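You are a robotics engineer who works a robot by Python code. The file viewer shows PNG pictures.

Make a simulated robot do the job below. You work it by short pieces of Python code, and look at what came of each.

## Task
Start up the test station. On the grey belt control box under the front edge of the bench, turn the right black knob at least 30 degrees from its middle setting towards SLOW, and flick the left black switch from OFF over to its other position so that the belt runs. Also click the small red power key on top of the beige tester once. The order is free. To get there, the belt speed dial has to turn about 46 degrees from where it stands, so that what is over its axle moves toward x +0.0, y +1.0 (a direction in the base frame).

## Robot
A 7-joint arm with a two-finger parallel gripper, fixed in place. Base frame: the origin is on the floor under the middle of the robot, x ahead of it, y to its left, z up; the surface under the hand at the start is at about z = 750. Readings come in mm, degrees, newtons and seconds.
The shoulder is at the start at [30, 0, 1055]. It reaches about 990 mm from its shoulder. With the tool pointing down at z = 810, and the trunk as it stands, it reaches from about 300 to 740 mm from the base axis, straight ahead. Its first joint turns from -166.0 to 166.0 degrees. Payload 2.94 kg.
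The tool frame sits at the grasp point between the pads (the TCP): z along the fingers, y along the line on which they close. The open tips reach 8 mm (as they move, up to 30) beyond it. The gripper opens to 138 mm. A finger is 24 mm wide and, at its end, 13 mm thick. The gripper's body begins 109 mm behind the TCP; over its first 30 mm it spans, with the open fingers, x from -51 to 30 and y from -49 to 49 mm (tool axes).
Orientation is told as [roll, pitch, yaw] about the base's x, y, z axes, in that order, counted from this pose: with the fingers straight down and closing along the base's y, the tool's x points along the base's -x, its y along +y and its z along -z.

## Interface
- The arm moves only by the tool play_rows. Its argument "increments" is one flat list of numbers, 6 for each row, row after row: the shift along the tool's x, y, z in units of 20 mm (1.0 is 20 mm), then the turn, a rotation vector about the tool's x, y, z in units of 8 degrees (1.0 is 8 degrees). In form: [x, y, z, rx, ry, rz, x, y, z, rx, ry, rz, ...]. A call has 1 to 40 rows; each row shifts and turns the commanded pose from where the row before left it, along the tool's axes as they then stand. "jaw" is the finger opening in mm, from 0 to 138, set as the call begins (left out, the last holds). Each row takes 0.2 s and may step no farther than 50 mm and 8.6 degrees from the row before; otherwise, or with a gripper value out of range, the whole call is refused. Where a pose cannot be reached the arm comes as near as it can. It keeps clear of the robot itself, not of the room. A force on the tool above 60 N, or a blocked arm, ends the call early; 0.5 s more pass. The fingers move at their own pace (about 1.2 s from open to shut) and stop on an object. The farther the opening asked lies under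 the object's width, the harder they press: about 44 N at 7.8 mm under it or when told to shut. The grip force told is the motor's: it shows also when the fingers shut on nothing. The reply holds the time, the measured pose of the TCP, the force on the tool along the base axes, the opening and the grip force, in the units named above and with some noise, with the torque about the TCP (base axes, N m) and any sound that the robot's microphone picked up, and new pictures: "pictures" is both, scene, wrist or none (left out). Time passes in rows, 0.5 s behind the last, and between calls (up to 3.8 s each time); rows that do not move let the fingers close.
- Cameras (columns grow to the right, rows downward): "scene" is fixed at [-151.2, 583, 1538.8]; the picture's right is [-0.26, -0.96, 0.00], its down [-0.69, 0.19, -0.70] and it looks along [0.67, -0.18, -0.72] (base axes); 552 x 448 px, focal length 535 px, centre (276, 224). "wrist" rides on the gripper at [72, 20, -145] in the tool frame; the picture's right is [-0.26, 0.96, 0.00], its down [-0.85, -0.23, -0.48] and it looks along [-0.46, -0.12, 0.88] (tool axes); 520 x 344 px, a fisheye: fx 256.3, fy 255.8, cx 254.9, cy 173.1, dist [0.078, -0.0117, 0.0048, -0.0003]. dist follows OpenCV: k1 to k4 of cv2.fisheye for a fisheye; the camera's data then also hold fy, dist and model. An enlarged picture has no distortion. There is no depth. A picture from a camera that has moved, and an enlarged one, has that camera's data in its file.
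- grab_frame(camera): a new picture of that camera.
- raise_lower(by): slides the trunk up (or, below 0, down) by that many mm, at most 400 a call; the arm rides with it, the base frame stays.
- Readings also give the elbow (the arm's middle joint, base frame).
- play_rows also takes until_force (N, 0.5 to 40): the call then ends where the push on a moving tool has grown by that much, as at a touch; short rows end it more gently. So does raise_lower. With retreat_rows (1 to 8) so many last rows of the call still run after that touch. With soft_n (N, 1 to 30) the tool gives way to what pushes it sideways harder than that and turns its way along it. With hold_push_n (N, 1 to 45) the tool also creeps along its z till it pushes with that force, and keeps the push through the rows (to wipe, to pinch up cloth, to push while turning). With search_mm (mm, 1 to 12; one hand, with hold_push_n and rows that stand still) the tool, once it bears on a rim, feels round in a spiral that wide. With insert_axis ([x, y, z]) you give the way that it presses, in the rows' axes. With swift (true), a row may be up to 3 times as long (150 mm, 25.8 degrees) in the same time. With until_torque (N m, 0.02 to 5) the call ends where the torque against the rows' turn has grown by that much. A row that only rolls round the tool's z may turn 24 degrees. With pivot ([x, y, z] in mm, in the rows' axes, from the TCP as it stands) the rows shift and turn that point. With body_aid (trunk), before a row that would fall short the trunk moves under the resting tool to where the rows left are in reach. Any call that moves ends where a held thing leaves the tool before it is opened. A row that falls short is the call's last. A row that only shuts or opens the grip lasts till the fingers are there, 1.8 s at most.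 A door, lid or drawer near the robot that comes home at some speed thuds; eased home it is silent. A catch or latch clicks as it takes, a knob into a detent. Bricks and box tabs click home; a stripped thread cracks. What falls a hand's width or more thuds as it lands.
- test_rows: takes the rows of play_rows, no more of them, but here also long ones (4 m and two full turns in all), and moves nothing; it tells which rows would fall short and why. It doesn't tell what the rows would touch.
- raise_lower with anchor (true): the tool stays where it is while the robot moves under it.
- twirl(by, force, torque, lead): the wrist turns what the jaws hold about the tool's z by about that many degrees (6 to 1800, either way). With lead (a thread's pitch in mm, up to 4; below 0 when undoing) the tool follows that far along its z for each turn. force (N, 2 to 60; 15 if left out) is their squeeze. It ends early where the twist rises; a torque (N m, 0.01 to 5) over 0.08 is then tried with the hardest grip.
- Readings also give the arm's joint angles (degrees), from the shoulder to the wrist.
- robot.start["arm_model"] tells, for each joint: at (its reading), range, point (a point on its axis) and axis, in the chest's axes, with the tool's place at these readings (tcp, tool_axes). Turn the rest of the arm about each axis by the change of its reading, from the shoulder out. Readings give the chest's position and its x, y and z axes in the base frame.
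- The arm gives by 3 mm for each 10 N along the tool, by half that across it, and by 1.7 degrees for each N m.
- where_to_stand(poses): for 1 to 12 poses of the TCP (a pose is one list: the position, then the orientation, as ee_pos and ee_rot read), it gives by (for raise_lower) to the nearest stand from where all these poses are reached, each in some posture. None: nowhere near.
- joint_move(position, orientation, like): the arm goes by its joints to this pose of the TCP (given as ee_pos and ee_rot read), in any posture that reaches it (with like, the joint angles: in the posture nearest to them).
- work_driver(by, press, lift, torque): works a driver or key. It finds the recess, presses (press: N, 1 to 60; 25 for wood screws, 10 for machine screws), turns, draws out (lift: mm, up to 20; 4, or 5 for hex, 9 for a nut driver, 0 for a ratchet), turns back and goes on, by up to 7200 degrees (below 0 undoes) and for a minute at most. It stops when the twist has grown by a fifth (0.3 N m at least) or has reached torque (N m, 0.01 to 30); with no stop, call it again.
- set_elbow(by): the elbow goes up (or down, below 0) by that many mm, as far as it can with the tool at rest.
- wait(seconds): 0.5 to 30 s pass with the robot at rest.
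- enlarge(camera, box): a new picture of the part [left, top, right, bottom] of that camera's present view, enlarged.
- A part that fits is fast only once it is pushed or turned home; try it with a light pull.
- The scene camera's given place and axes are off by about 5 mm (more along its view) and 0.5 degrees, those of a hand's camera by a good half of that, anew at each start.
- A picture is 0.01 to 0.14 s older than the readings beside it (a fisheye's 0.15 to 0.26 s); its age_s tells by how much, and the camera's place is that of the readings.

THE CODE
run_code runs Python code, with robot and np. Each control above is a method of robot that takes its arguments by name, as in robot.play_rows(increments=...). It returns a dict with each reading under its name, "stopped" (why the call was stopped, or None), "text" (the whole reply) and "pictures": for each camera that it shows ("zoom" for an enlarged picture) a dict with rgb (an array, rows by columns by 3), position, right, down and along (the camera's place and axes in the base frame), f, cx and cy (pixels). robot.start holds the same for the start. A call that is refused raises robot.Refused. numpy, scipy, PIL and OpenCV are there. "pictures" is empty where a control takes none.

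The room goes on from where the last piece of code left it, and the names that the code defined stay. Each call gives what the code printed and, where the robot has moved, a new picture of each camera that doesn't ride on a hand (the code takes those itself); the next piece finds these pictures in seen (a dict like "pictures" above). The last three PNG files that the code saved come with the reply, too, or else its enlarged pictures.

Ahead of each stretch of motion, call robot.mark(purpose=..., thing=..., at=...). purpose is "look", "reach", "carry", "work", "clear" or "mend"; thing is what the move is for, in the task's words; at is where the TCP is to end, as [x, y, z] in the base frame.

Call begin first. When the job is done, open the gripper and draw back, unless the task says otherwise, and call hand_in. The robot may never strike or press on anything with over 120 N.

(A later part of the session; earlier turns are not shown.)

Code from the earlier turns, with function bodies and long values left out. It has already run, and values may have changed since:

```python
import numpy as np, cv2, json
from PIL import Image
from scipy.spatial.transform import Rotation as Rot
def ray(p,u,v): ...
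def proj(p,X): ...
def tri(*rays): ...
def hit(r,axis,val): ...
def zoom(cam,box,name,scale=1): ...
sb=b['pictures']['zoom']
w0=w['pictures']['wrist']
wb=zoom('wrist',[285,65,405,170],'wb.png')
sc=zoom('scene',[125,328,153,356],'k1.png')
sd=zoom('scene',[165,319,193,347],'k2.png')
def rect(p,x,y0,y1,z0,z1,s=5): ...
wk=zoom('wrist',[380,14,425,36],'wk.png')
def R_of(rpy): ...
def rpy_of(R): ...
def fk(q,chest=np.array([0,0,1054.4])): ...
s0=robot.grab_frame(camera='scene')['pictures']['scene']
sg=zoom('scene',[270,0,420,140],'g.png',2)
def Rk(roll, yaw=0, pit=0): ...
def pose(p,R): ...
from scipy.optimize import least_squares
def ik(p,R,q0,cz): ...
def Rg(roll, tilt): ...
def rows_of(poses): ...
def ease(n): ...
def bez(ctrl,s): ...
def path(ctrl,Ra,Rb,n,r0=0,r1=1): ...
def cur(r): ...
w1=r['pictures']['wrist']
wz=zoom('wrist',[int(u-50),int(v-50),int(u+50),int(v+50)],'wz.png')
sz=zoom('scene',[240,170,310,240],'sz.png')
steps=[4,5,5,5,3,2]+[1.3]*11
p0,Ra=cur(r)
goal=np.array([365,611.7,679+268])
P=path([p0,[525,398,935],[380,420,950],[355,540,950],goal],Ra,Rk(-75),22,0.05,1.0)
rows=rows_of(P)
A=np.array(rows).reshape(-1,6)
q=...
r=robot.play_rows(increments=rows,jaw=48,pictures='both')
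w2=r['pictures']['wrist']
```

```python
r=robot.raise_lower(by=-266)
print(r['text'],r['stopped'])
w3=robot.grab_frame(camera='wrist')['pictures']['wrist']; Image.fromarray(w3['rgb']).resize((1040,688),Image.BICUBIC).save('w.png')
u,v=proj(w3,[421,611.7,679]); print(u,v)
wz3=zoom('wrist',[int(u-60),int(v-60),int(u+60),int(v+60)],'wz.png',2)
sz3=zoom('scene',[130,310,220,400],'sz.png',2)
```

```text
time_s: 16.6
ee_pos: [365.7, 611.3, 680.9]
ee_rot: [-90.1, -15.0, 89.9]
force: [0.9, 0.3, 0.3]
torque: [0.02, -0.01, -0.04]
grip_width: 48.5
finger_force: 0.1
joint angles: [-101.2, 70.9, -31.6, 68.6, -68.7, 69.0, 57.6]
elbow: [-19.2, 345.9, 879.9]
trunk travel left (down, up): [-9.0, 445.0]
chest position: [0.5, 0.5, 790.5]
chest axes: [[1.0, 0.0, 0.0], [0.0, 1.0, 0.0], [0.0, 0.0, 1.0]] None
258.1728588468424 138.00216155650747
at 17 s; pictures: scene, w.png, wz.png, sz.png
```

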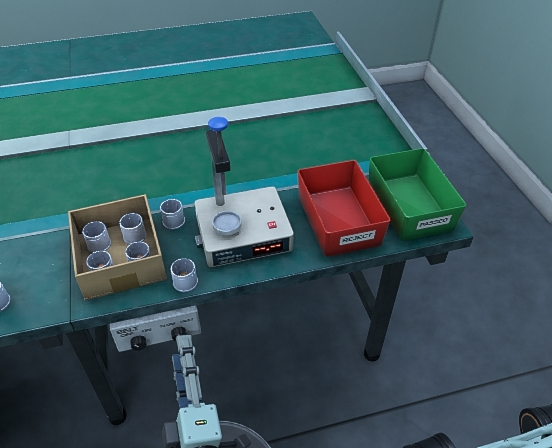

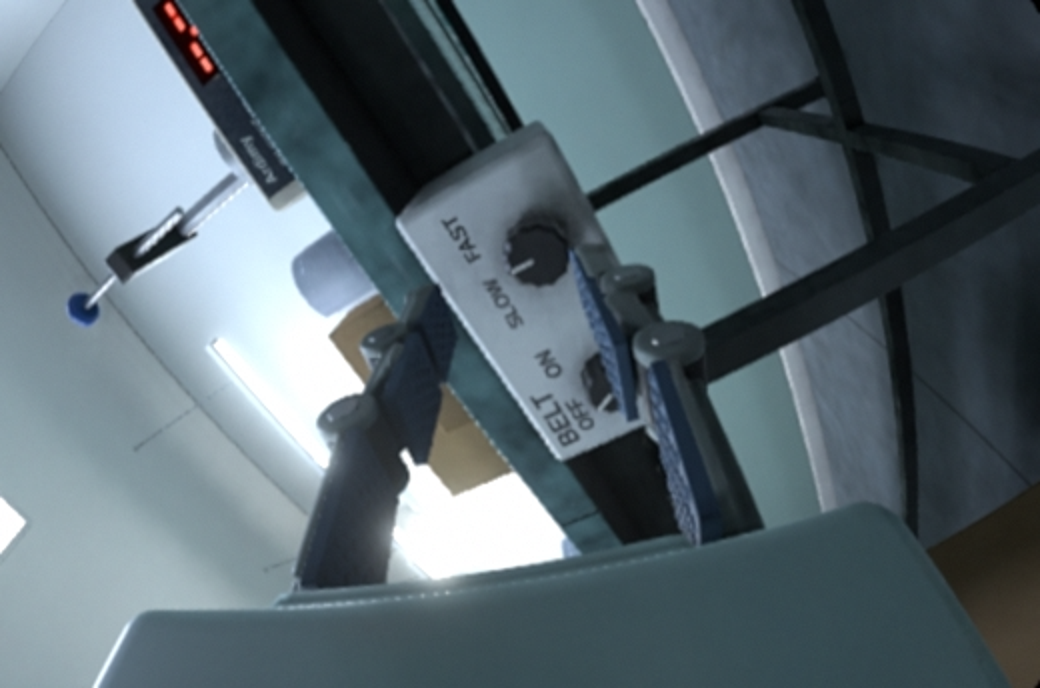

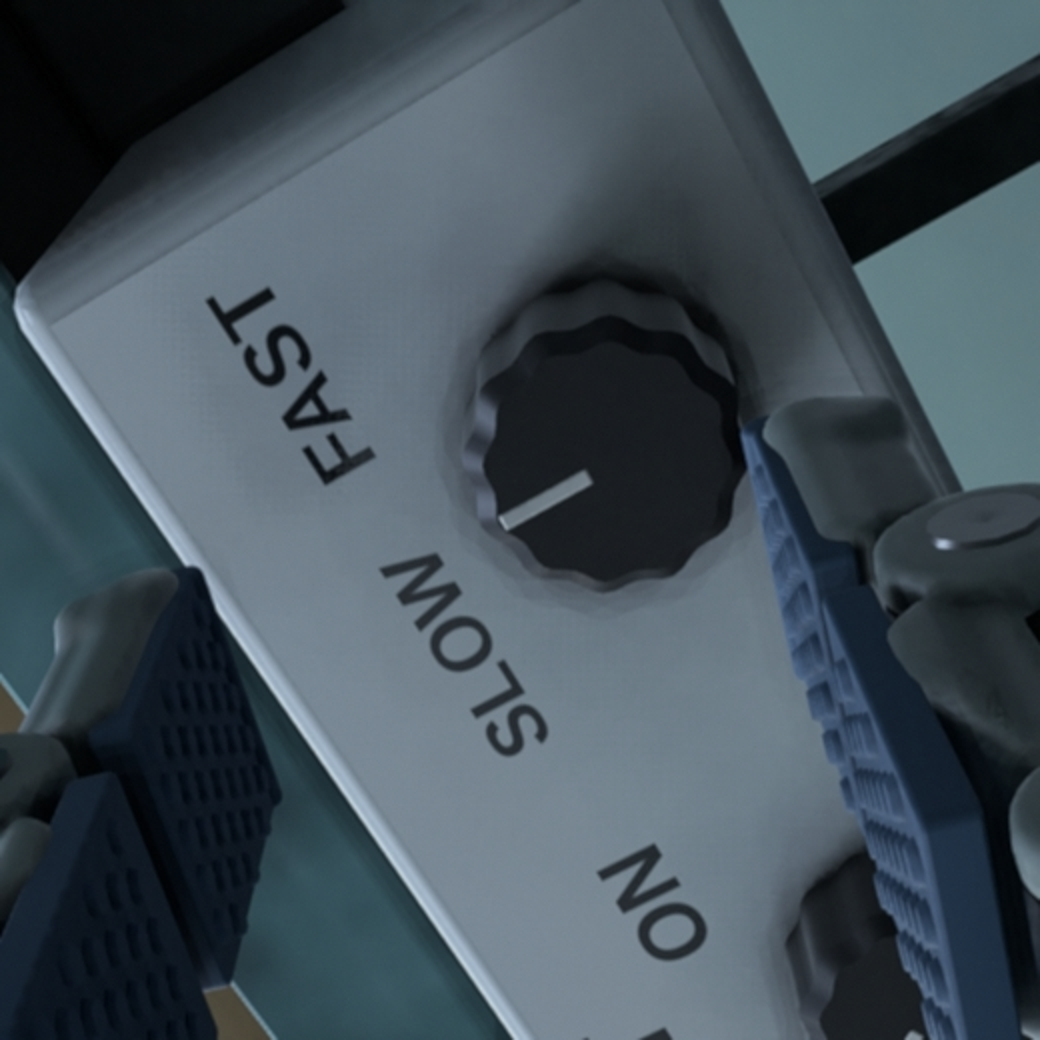

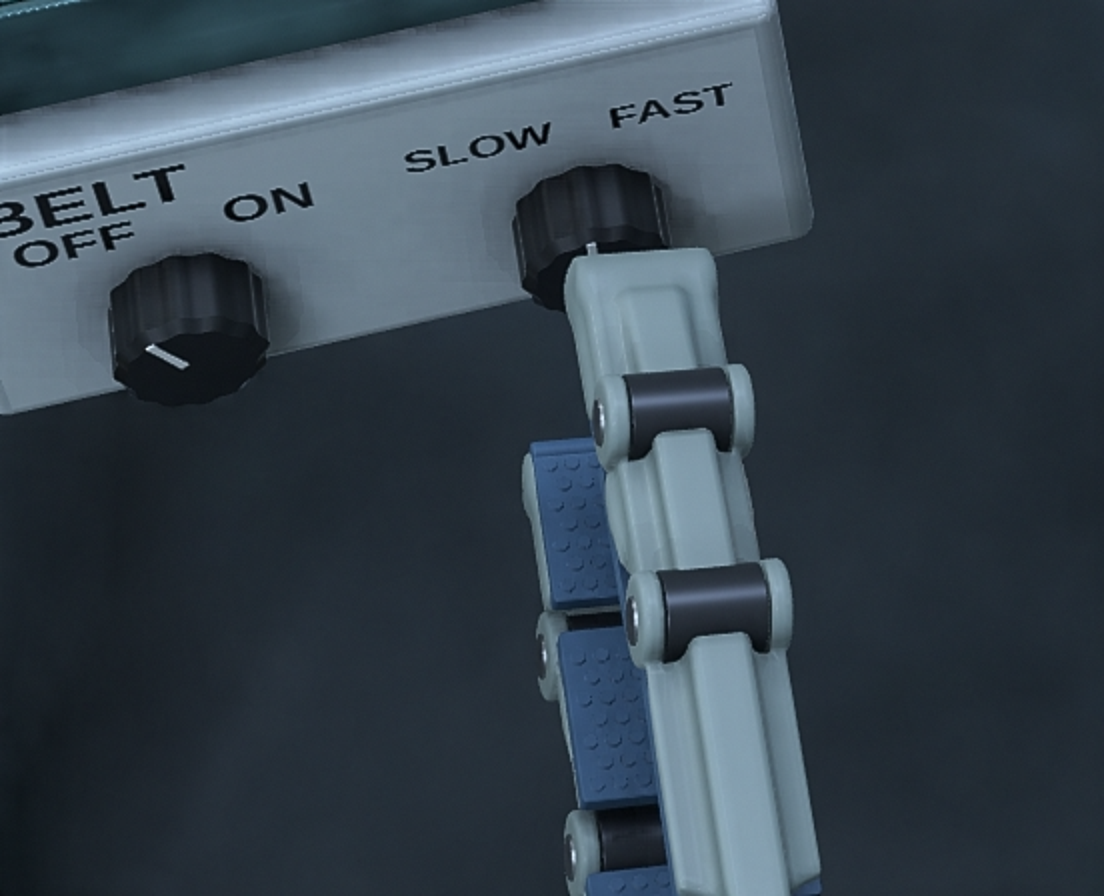

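```python
pc,Rc=cur(r)
def tool(X): return (Rc.T@(np.array(X)-pc)).round(1)
print('mark tip 3 views',tri(ray(sd,274,248),ray(wk,147,224),ray(wz3,505/2,524/2)))
print('scene+w3',tri(ray(sd,274,248),ray(wz3,505/2,524/2)))
print('w0+w3',tri(ray(wk,147,224),ray(wz3,505/2,524/2)))
print('inner end',tri(ray(sd,285,297),ray(wz3,589/2,478/2)))
for x in (420,422,424,426,428):
    print(x,hit(ray(wz3,610/2,464/2),0,x).round(1), np.linalg.norm(hit(ray(wz3,610/2,340/2),0,x)-hit(ray(wz3,604/2,588/2),0,x)).round(1))
# lettering on the panel
print('F of FAST bottom',tri(ray(sd,313,62),ray(wz3,373/2,457/2)))
print('W top right',tri(ray(sd,211,53),ray(wz3,382/2,570/2)))
print('N bottom right',tri(ray(sc,468,43),ray(wz3,655/2,845/2)))
# fingertips
X,e=tri(ray(sz3,592/2,438/2),ray(wz3,748/2,425/2)); print('lower pad (rough)',tool(X),e)
for q,yy in (((748,425),24.25),((200,568),-24.25),((280,798),-24.25)):
    o,d=ray(wz3,q[0]/2,q[1]/2); ot=Rc.T@(o-pc); dt=Rc.T@d
    print(q,[hit((ot,dt),2,z).round(1).tolist() for z in (18,22,26,30)])
o,d=ray(sz3,533/2,443/2); ot=Rc.T@(o-pc); dt=Rc.T@d; print('scene lower pad corner',hit((ot,dt),1,24.25))
print(Rc.T@(wz3['position']-pc))
```

```text
mark tip 3 views (array([423.44070587, 612.29684682, 682.24563073]), [2.4, 3.3, 2.7])
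scene+w3 (array([427.51316461, 612.11571722, 680.65337759]), [0.3, 0.3])
w0+w3 (array([421.46501015, 612.28569502, 680.87511414]), [2.5, 2.5])
inner end (array([427.16521982, 612.0976531 , 670.78654888]), [0.3, 0.3])
420 [420.  609.3 667.4] 25.1
422 [422.  609.9 667.7] 25.3
424 [424.  610.5 667.9] 25.6
426 [426.  611.2 668.1] 25.8
428 [428.  611.8 668.4] 26.1
F of FAST bottom (array([443.86762065, 603.5826218 , 692.18145707]), [0.4, 0.4])
W top right (array([443.90951914, 614.9721109 , 698.24597173]), [0.1, 0.1])
N bottom right (array([444.04277767, 661.05937039, 688.46884587]), [0.1, 0.1])
lower pad (rough) [ 4.8 28.1 40.4] [5.7, 5.7]
(748, 425) [[18.0, 25.0, 18.0], [16.6, 25.2, 22.0], [15.2, 25.3, 26.0], [13.9, 25.5, 30.0]]
(200, 568) [[17.9, -20.4, 18.0], [16.6, -21.4, 22.0], [15.2, -22.4, 26.0], [13.9, -23.4, 30.0]]
(280, 798) [[-3.9, -20.7, 18.0], [-5.8, -21.7, 22.0], [-7.7, -22.7, 26.0], [-9.6, -23.6, 30.0]]
scene lower pad corner [-12.45582616  24.25        34.83292894]
[  72.41621572   19.06604872 -142.92035365]
at 17 s; pictures: none, as the robot has not moved
```

```python
g=robot.grab_frame(camera='wrist'); print(g['text'])
fa=zoom('wrist',[145,130,245,240],'fa.png',2)
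fb=zoom('wrist',[270,105,370,215],'fb.png',2)
Image.fromarray(w2['rgb'][0:140,420:520]).resize((800,1120),Image.BICUBIC).save('w2c.png')
for p in (w0,w1,w2,w3,fa): print(p['position'],p['along'])
```

```text
taken
[ 417.   323.8 1214.4] [ 0.4587 -0.1246 -0.8799]
[ 465.9  423.  1009.9] [ 0.4592 -0.1288 -0.8789]
[222.  548.3 908.2] [0.8797 0.4102 0.2406]
[222.7 546.6 643.5] [0.8801 0.4089 0.2413]
[222.7 546.6 643.5] [0.8801 0.4089 0.2413]
at 17 s; pictures: fa.png, fb.png, w2c.png
```

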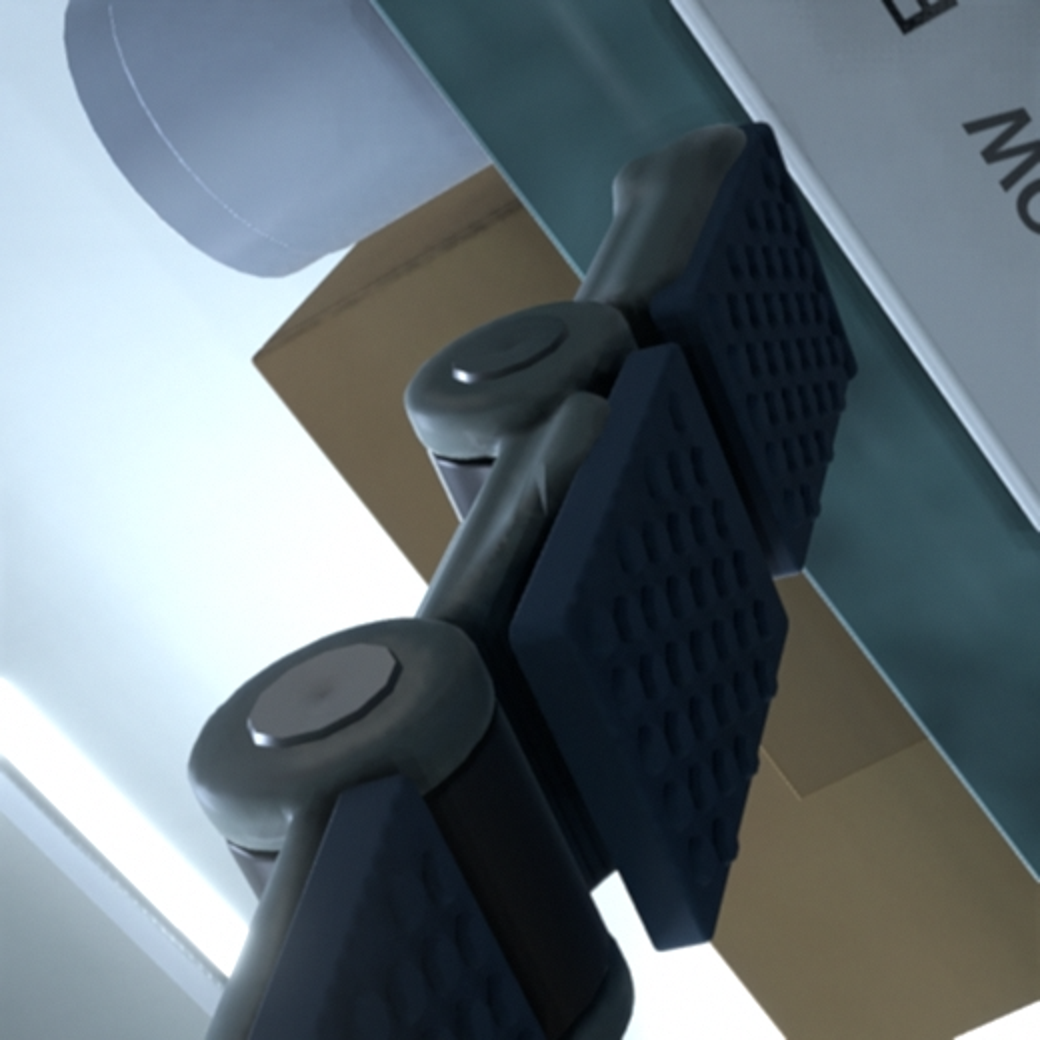

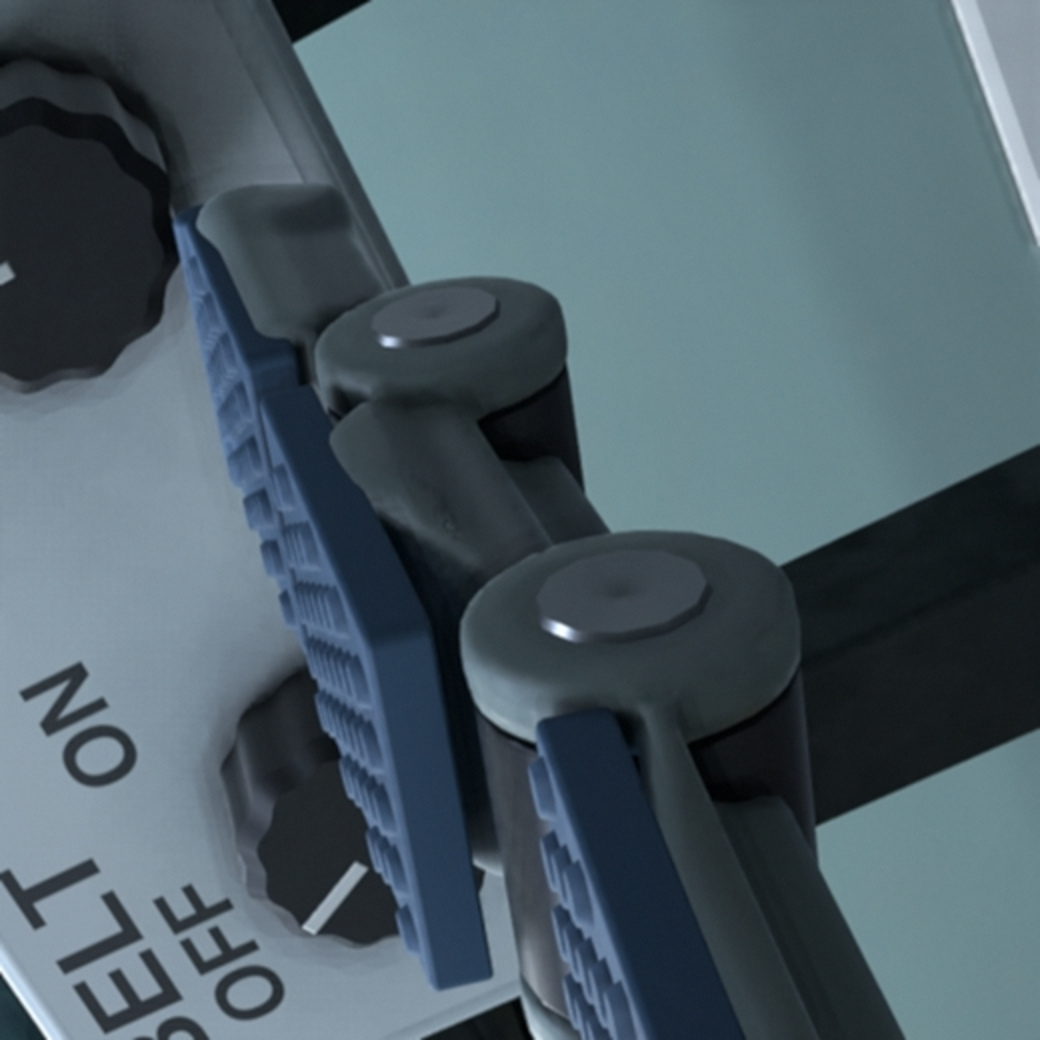

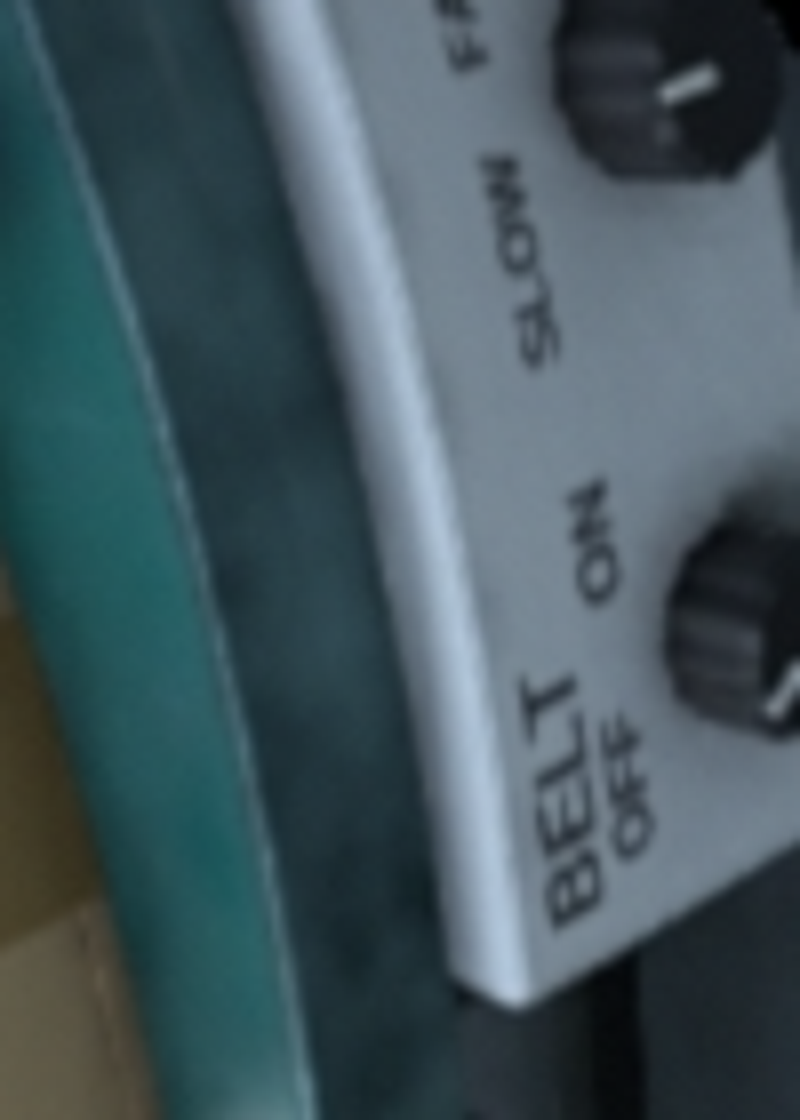

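```python
Ct=np.array([[-0.2625,0.965,0],[-0.849,-0.2311,-0.4752],[-0.4587,-0.1246,0.8799]]).T
Ct=Rot.from_matrix(Ct).as_matrix(); ct=np.array([71.7,20.4,-145.3])
def camR(p): return Rot.from_matrix(np.array([p['right'],p['down'],p['along']]).T).as_matrix()
def toolpose(p):
    R=camR(p)@Ct.T; return p['position']-R@ct,R
for p in (w0,w1,w2,w3): print(toolpose(p)[0].round(1))
def corr(p,x):
    iss=abs(p['position'][0]+151.2)<1
    d=x[0:6] if iss else x[6:12]
    R=camR(p); R2=R@Rot.from_rotvec(d[3:],degrees=True).as_matrix()
    q=dict(p); q['position']=p['position']+R@d[:3]; q['right'],q['down'],q['along']=R2.T
    return q
def w2c(u,v): return (420+(u+.5)/8-.5,(v+.5)/8-.5)
obs={'key':[(sb,391.5,232),(wb,135,242)],'green':[(sb,336,173),(wb,179,326)],'red':[(sb,392,163),(wb,121,341)],'dish':[(sb,199,224),(wb,345,231)],
'keyFL':[(sz,238,369),(wz,297,203)],'keyFR':[(sz,288,359),(wz,212,223)],
'Rtip':[(sd,274,248),(wk,147,224),(wz3,252.5,262),(w2,*w2c(664,99))],
'Rin':[(sd,285,297),(wz3,294.5,239),(w2,*w2c(716,73))],
'Ltip':[(sc,203,270),(wk,509,114),(fb,155,465),(w2,*w2c(772,714))],
'Lin':[(sc,264,300),(fb,181,432.5)],
'F':[(sd,313,62),(wz3,186.5,228.5)],'W':[(sd,211,53),(wz3,191,285),(w2,*w2c(480,157))],'N':[(sc,468,43),(wz3,327.5,422.5),(w2,*w2c(606,482))],
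'blue':[(s0,218,123),(w2,143,60),(w3,41.5,154)]}
names=list(obs); X0=np.array([tri(*[ray(*o) for o in obs[n]])[0] for n in names])
# finger obs: (pic,u,v,toolpic,which(0 distal,1 prox),sx,sy,state)
F=[(fa,255,172.5,w3,0,1,-1,0),(fa,161.5,345,w3,1,1,-1,0),(fb,217.5,156.5,w3,0,1,1,0),(fb,311,296,w3,1,1,1,0),
(sz3,299.5,209,w3,0,-1,-1,0),(sz3,316,310,w3,1,-1,-1,0),(sz3,270.5,328.5,w3,0,-1,1,0),(sz3,285,428.5,w3,1,-1,1,0),
(wz,356,316,w1,0,1,1,1),(wz,140,369,w1,0,1,-1,1),(wz,393,490,w1,1,1,1,1),
(sz,216,214,w1,0,1,1,1),(sz,303,202,w1,0,1,-1,1),(sz,213,111,w1,1,1,1,1),(sz,310,93,w1,1,1,-1,1),
(sg,108,280.5,w0,1,1,1,2),(sg,107.5,357.5,w0,0,1,1,2),(sg,460,228.5,w0,1,1,-1,2),(sg,444,303.5,w0,0,1,-1,2),
(w0,451,167.5,w0,1,1,1,2),(w0,403,132,w0,0,1,1,2),(w0,85.5,248.5,w0,1,1,-1,2),(w0,117.5,202,w0,0,1,-1,2)]
PD=[(fa,385,62.5,1,-1),(fa,428.5,185,-1,-1),(fb,88,110,1,1),(sz3,266.5,221.5,-1,1)]
half=[24.25,0,69]
def perp(p,u,v,X,x):
    o,d=ray(corr(p,x),u,v); e=(X-o); L=e@d; e=e-L*d
    s=0.25+L*(0.0015 if p.get('model')=='fisheye' else 0.0004)
    return e/s
def res(x):
    out=[x[0:3]/np.array([5,5,8]),x[3:6]/0.5,x[6:9]/3,x[9:12]/0.3]
    g=x[12:27]; X=x[27:].reshape(-1,3)
    for n,Xi in zip(names,X):
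        for p,u,v in obs[n]: out.append(perp(p,u,v,Xi,x))
    for p,u,v,tp,k,sx,sy,st in F:
        t,R=toolpose(tp); Xt=np.array([sx*g[k],sy*(half[st]+g[2+k]+(g[12+st-1] if st else 0)),g[4+2*st+k]])
        out.append(perp(p,u,v,t+R@Xt,x))
    t,R=toolpose(w3)
    for p,u,v,sx,sy in PD: out.append(perp(p,u,v,t+R@np.array([sx*g[10],sy*(24.25+g[14]),g[11]]),x)*0.6)
    out.append(np.array([g[12]/1,g[13]/1,g[14]/0.7,(g[11]-29)/2,(g[4]-g[5]-g[6]+g[7])/0.5,(g[4]-g[5]-g[8]+g[9])/0.5]))
    return np.concatenate(out)
x0=np.r_[np.zeros(12),[14,14,10,10,0,-35,-3,-38,-20,-55,11,29,0,0,0],X0.ravel()]
S=least_squares(res,x0,loss='soft_l1'); xs=S.x
print('cost',S.cost,len(S.fun),np.abs(S.fun).max()); print(xs[:12].round(2)); print(xs[12:27].round(1))
sdv=np.sqrt(np.diag(np.linalg.inv(S.jac.T@S.jac)))
for i,n in enumerate(names): print(n,xs[27+3*i:30+3*i].round(1),sdv[27+3*i:30+3*i].round(1))
Xs=dict(zip(names,xs[27:].reshape(-1,3)))
KR=hit(ray(corr(wz3,xs),305,232),0,Xs['Rtip'][0]+0.2); print('R centre',KR)
```

```text
[ 488.7  303.4 1069.1]
[537.7 401.9 864.7]
[367.3 612.2 946.7]
[368.  610.3 682.1]
cost 16.71794846974768 207 3.1020690218141413
[-1.56 -1.28 -5.49 -0.14  0.2  -0.22 -1.19  1.55 -3.03 -0.21 -0.23 -0.02]
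[ 13.7  13.6  14.3  15.3  -8.9 -48.8 -12.7 -52.5 -31.9 -71.6  11.8  27.6
  -1.2  -0.4   0.5]
key [540.1 399.4 804.4] [0.8 0.5 1.5]
green [584.5 413.9 803.2] [0.9 0.5 1.5]
red [584.9 386.9 802.6] [1.  0.5 1.6]
dish [555.2 484.1 817.1] [0.8 0.6 1.3]
keyFL [533.  406.6 804.1] [0.8 0.4 1.7]
keyFR [532.2 391.8 805.2] [0.8 0.4 1.7]
Rtip [422.4 611.2 682.7] [0.7 0.4 0.4]
Rin [422.2 611.  672.8] [0.9 0.4 0.3]
Ltip [422.5 693.4 681.2] [0.6 0.4 0.3]
Lin [422.  688.1 672.5] [0.9 0.6 0.4]
F [438.6 602.4 694.1] [0.9 0.4 0.4]
W [438.9 614.  700.2] [0.8 0.4 0.3]
N [438.8 660.  690.5] [0.8 0.4 0.4]
blue [ 554.8  484.3 1044.4] [1.  0.6 0.8]
R centre [422.56406199 610.80634289 670.28455655]
at 17 s; pictures: none, as the robot has not moved
```

```python
p0,Ra=toolpose(w3)
goal=np.array([406.3,610.9,670.4])
P=path([p0,[378,610.9,670.4],[385,610.9,670.4],goal],Ra,Rk(-75),11)
robot.mark(purpose='reach',thing='right black knob (belt speed)',at=goal.tolist())
r=robot.play_rows(increments=rows_of(P),until_force=8,pictures='both')
print(r['text'],r['stopped'])
w4=r['pictures']['wrist']; t4,R4=toolpose(w4); print(t4)
wz4=zoom('wrist',[200,85,320,205],'wz.png',2)
sz4=zoom('scene',[150,305,210,365],'sz.png',2)
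```

```text
time_s: 19.2
ee_pos: [405.7, 611.3, 668.2]
ee_rot: [-90.1, -15.0, 89.9]
force: [-0.6, 0.6, -0.5]
torque: [0.0, -0.02, 0.0]
grip_width: 48.5
finger_force: 0.2
joint angles: [-97.4, 73.5, -32.3, 65.6, -69.7, 66.4, 57.8]
elbow: [4.1, 351.2, 865.2]
joints allow a turn about the tool's z of: [120.0, -230.0]
trunk travel left (down, up): [-9.0, 445.0]
chest position: [0.5, 0.5, 790.4]
chest axes: [[1.0, 0.0, 0.0], [0.0, 1.0, 0.0], [0.0, 0.0, 1.0]] None
[406.12401316 612.93540388 670.08359466]
at 19 s; pictures: scene, wz.png, sz.png
```

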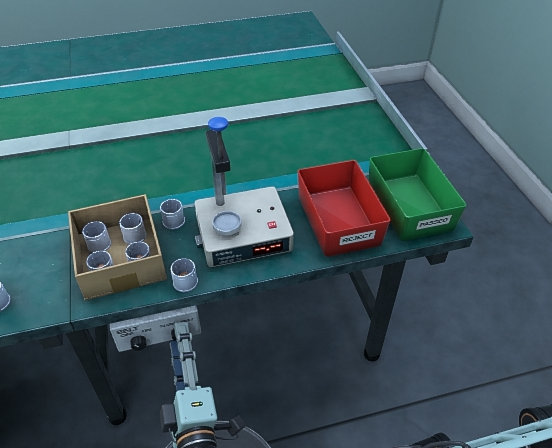

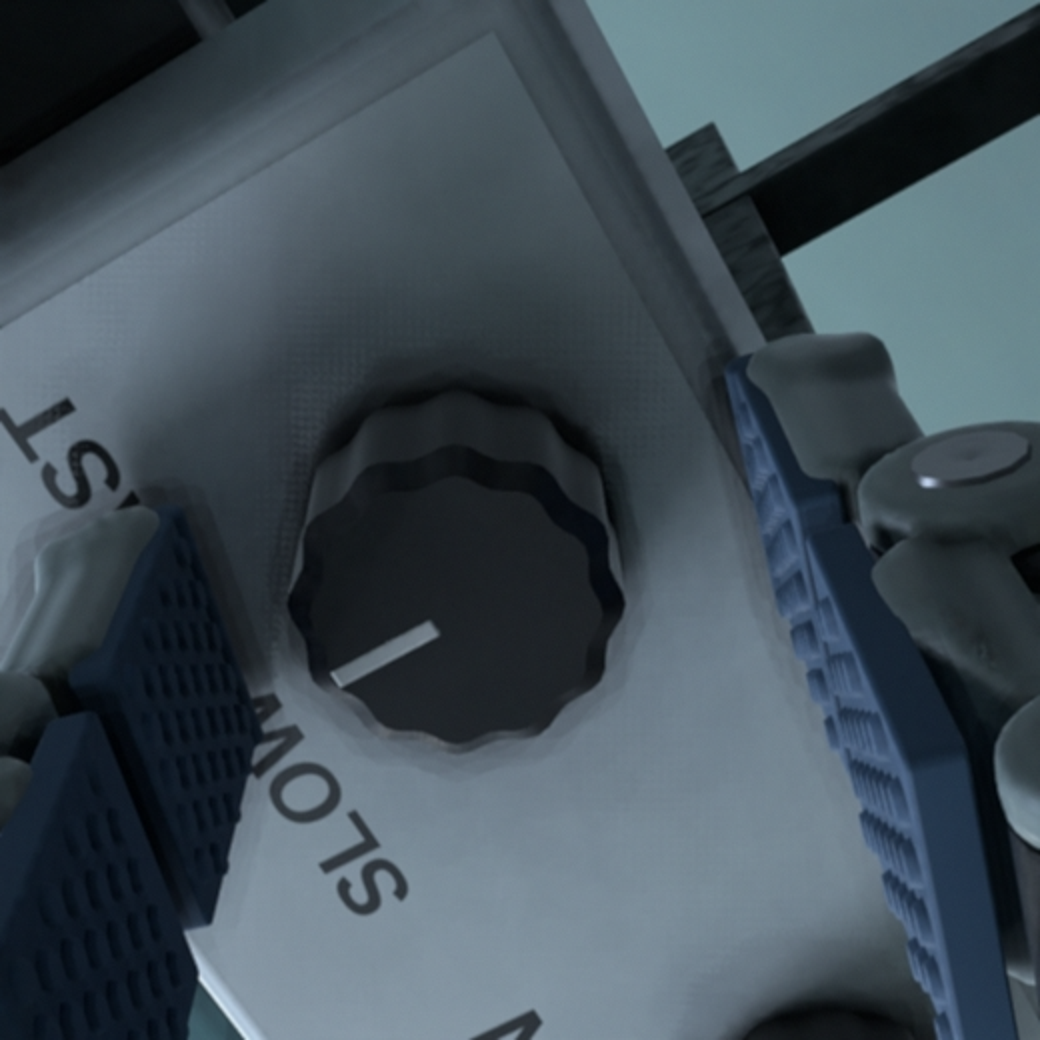

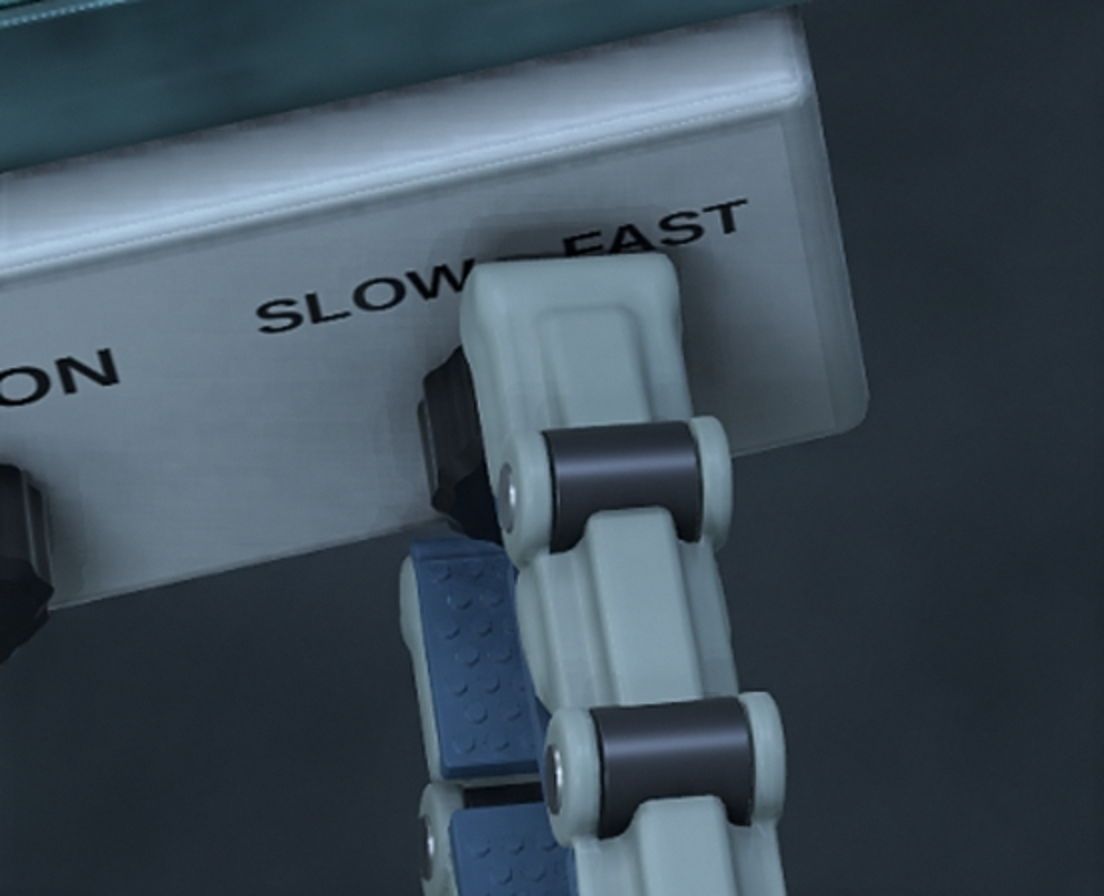

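```python
def rel(pz,u,v,wp,z):
    t,R=toolpose(wp); o,d=ray(corr(pz,xs),u,v); return hit((R.T@(o-t),R.T@d),2,z)
for z in (15,16.3,17.5):
    c=rel(wz4,457/2,612/2,w4,z); print(z,c.round(2),'face dia',np.linalg.norm(rel(wz4,310/2,602/2,w4,z)-rel(wz4,605/2,602/2,w4,z)).round(1),'outer',np.linalg.norm(rel(wz4,288/2,602/2,w4,z+2)-rel(wz4,625/2,602/2,w4,z+2)).round(1))
print('w3 face dia',np.linalg.norm(rel(wz3,610/2,340/2,w3,54.4)-rel(wz3,604/2,585/2,w3,54.4)), np.linalg.norm(rel(wz4,457/2,476/2,w4,16.3)-rel(wz4,457/2,746/2,w4,16.3)))
print('mark',hit(ray(corr(wz4,xs),337/2,681/2),0,422.4),hit(ray(corr(wz4,xs),435/2,628/2),0,422.4))
# hand pose from scene pins
gq=xs[12:27]
for (u,v,k,sy) in ((508,496,0,-1),(553,777,1,-1),(428,846,0,1)):
    Xt=np.array([-gq[k],sy*(24.25+gq[2+k]),gq[4+k]]); X=t4+R4@Xt
    o,d=ray(corr(sz4,xs),u/2,v/2); e=(X-o)-((X-o)@d)*d; print('pin resid',e.round(1))
```

```text
15 [ 1.07 -2.31 15.  ] face dia 24.9 outer 28.8
16.3 [ 0.51 -2.48 16.3 ] face dia 25.1 outer 29.0
17.5 [-0.02 -2.64 17.5 ] face dia 25.3 outer 29.2
w3 face dia 25.550979769070008 25.210921500107286
mark [422.4        612.1959325  684.72728083] [422.4        612.13032731 674.78426676]
pin resid [0.5 1.6 0.4]
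pin resid [0.4 1.1 0.3]
pin resid [0.2 2.1 0.2]
at 19 s; pictures: none, as the robot has not moved
```

```python
robot.mark(purpose='reach',thing='right black knob (belt speed)',at=[406.3,611,671])
r=robot.play_rows(increments=[0.4/20,-2.3/20,0,0,0,0]+[0]*12,jaw=23.5,pictures='wrist')
print(r['text'],r['stopped'])
w5=r['pictures']['wrist']
wz5=zoom('wrist',[200,85,320,205],'wz.png',2)
```

```text
time_s: 20.5
ee_pos: [405.2, 612.2, 669.7]
ee_rot: [-89.7, -15.2, 89.8]
force: [0.3, 0.7, -0.3]
mean force: [0.08, 0.36, 0.64]
torque: [0.0, -0.12, -0.13]
grip_width: 27.1
finger_force: 17.0
joint angles: [-97.5, 72.8, -32.2, 66.4, -69.7, 66.0, 57.9]
elbow: [0.7, 350.1, 870.2]
joints allow a turn about the tool's z of: [120.0, -230.0]
trunk travel left (down, up): [-9.0, 445.0]
chest position: [0.5, 0.5, 790.4]
chest axes: [[1.0, 0.0, 0.0], [0.0, 1.0, 0.0], [0.0, 0.0, 1.0]] None
at 21 s; pictures: scene, wz.png
```

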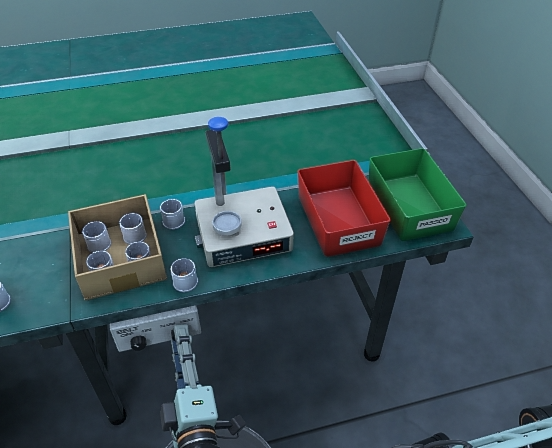

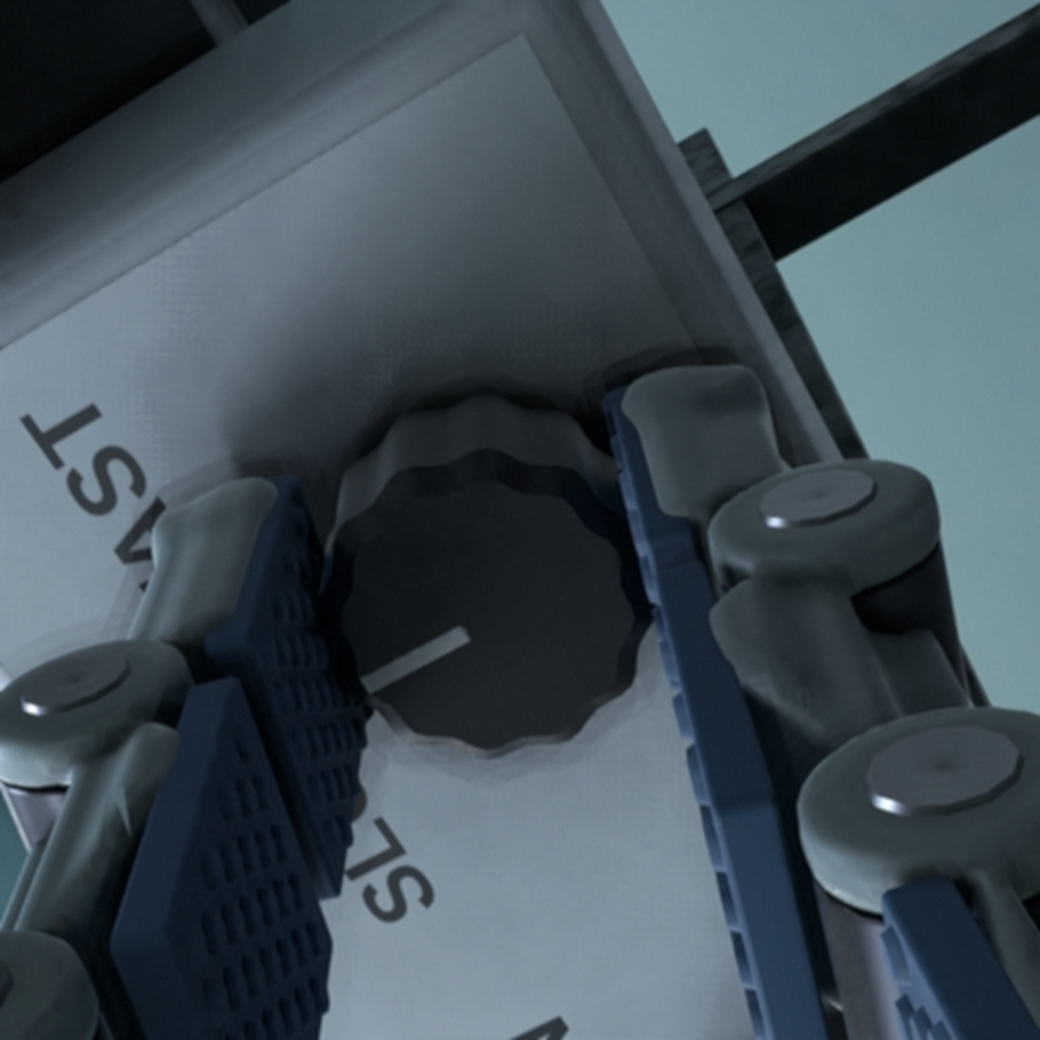

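```python
robot.mark(purpose='work',thing='right black knob (belt speed)',at=[406.3,611,671])
rows=[]
for d in np.diff(ease(10))*-46.5: rows+=[0,0,0,0,0,float(d/8)]
r=robot.play_rows(increments=rows,until_torque=0.5,pictures='wrist')
print(r['text'],r['stopped'])
w6=r['pictures']['wrist']
wz6=zoom('wrist',[200,85,320,205],'wz.png',2)
Image.fromarray(w6['rgb']).resize((1040,688),Image.BICUBIC).save('w.png')
```

```text
time_s: 22.7
ee_pos: [405.2, 612.2, 670.1]
ee_rot: [-89.7, 31.3, 90.1]
force: [3.6, 3.1, 2.8]
torque: [-0.01, 0.18, -0.06]
grip_width: 27.1
finger_force: 17.3
joint angles: [-95.8, 71.8, -28.7, 66.5, -73.1, 67.9, 12.3]
elbow: [12.5, 353.7, 874.2]
joints allow a turn about the tool's z of: [160.0, -180.0]
trunk travel left (down, up): [-9.0, 445.0]
chest position: [0.6, 0.5, 790.4]
chest axes: [[1.0, 0.0, -0.0001], [0.0, 1.0, 0.0], [0.0001, 0.0, 1.0]] None
at 23 s; pictures: scene, wz.png, w.png
```

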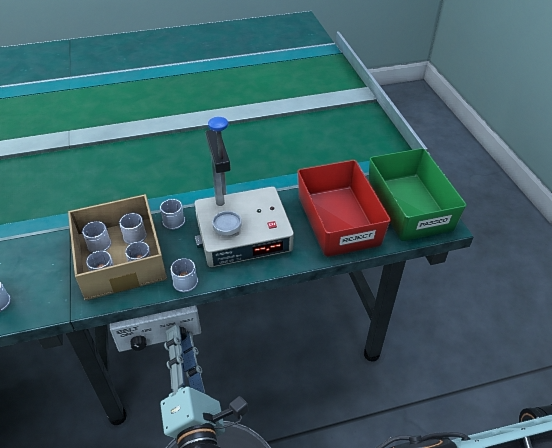

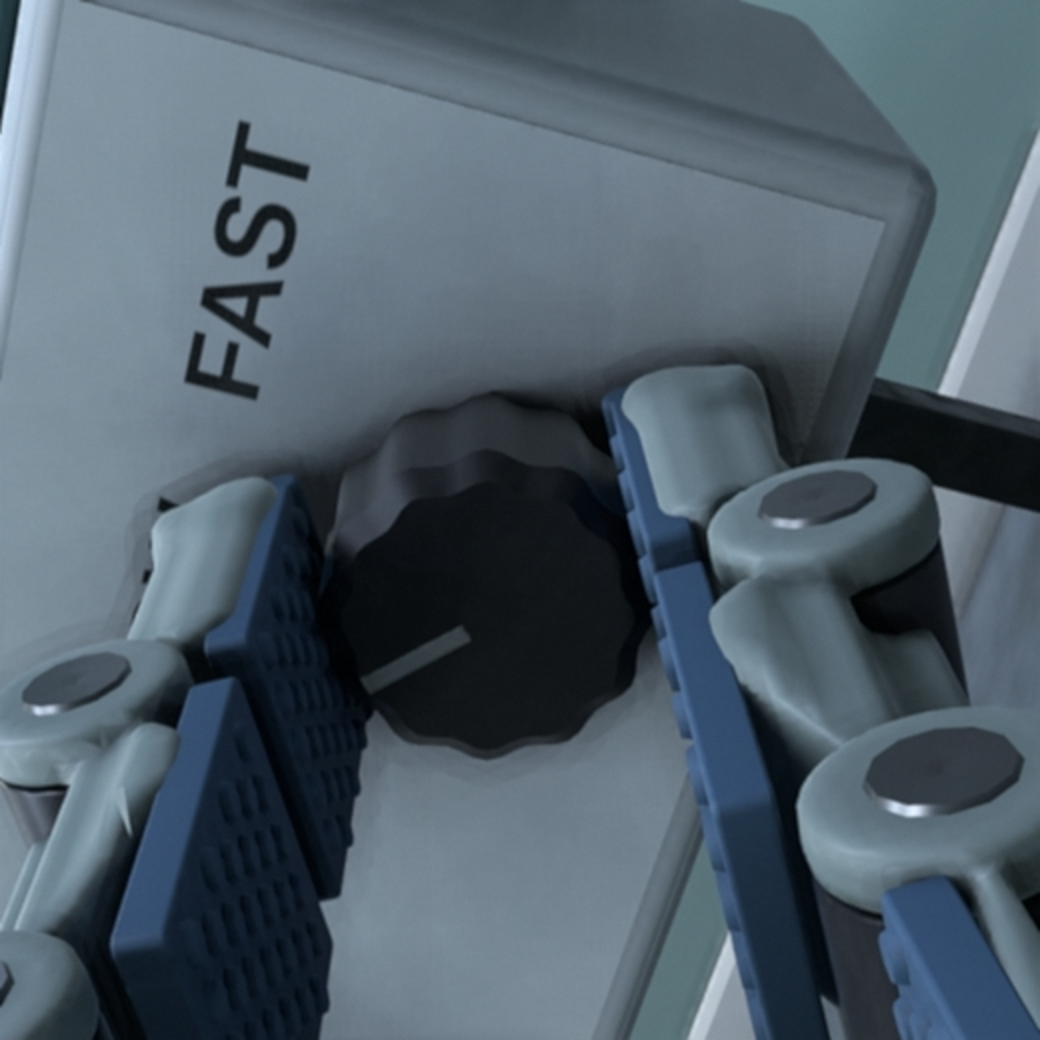

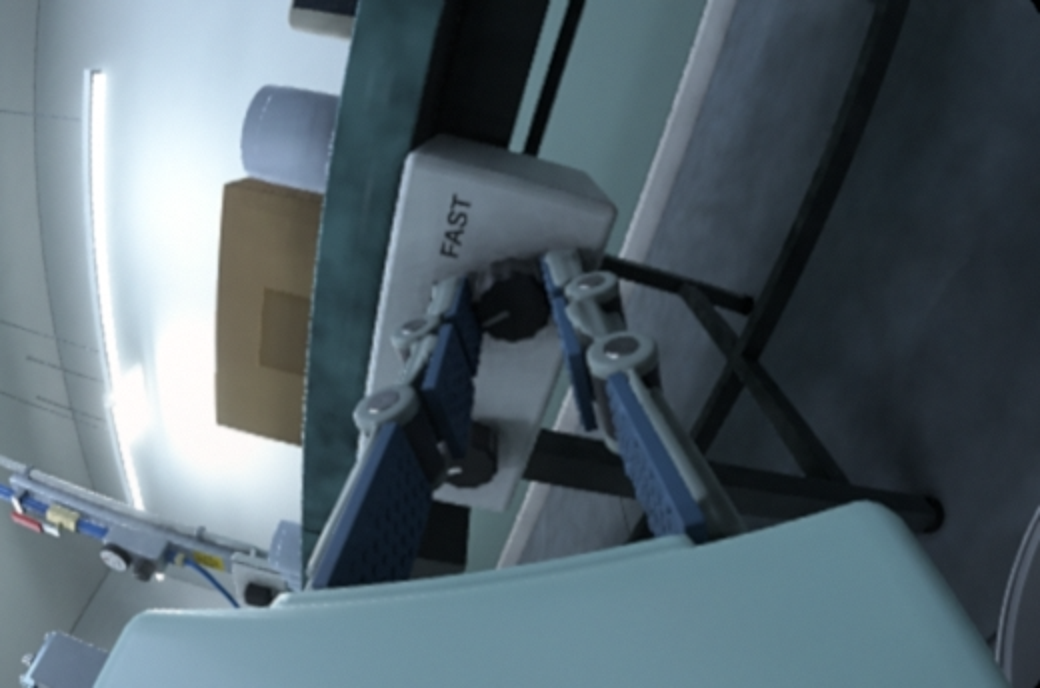

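```python
p0=np.array([405.6,611.6,670.2]); Ra=R_of(r['ee_rot'])
goal=np.array([385,687.3,670.4])
P=[(p0,Ra),(p0,Ra)]+path([p0,[372,611.6,670.2],[368,611.6,670.2],[366,687.3,670.4],goal],Ra,Rk(-135),11,0.3,0.95)[1:]
for p,R in P: print(p.round(1))
rows=rows_of(P)
tr=robot.test_rows(increments=rows)['text']; print(tr)
g2=np.array([406,687.3,670.4])
print(robot.test_rows(increments=rows+rows_of(path([goal,g2],Rk(-135),Rk(-135),3))+[0,0,0,0,0,1.0]*8)['text'])
```

```text
[405.6 611.6 670.2]
[405.6 611.6 670.2]
[402.9 611.6 670.2]
[396.  611.7 670.2]
[387.2 613.  670.2]
[379.1 617.5 670.2]
[373.5 627.8 670.2]
[371.2 643.9 670.3]
[372.  662.  670.3]
[375.3 676.7 670.4]
[379.7 684.7 670.4]
[383.5 687.1 670.4]
[385.  687.3 670.4]
every row is in reach
every row is in reach
at 23 s; pictures: scene
```

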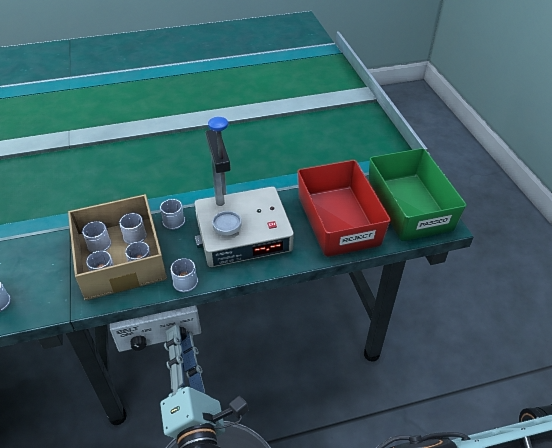

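```python
robot.mark(purpose='reach',thing='left black switch (belt OFF/ON)',at=goal.tolist())
r=robot.play_rows(increments=rows,jaw=48,pictures='both')
print(r['text'],r['stopped'])
w7=r['pictures']['wrist']; print(toolpose(w7)[0])
wz7=zoom('wrist',[195,50,335,200],'wz.png',2)
sz7=zoom('scene',[100,290,212,370],'sz.png',2)
```

```text
time_s: 26.3
ee_pos: [384.3, 686.1, 669.6]
ee_rot: [-90.2, 44.9, 90.0]
force: [0.0, -0.5, 0.0]
torque: [0.0, 0.03, 0.02]
grip_width: 47.9
finger_force: 0.1
joint angles: [-89.8, 85.2, -24.3, 32.8, -69.4, 77.0, -19.2]
elbow: [45.4, 362.8, 786.6]
joints allow a turn about the tool's z of: [190.0, -150.0]
trunk travel left (down, up): [-10.0, 443.0]
chest position: [0.5, 0.5, 790.4]
chest axes: [[1.0, 0.0, 0.0], [0.0, 1.0, 0.0], [0.0, 0.0, 1.0]] None
[385.04664137 684.61114904 670.25160627]
at 26 s; pictures: scene, wz.png, sz.png
```

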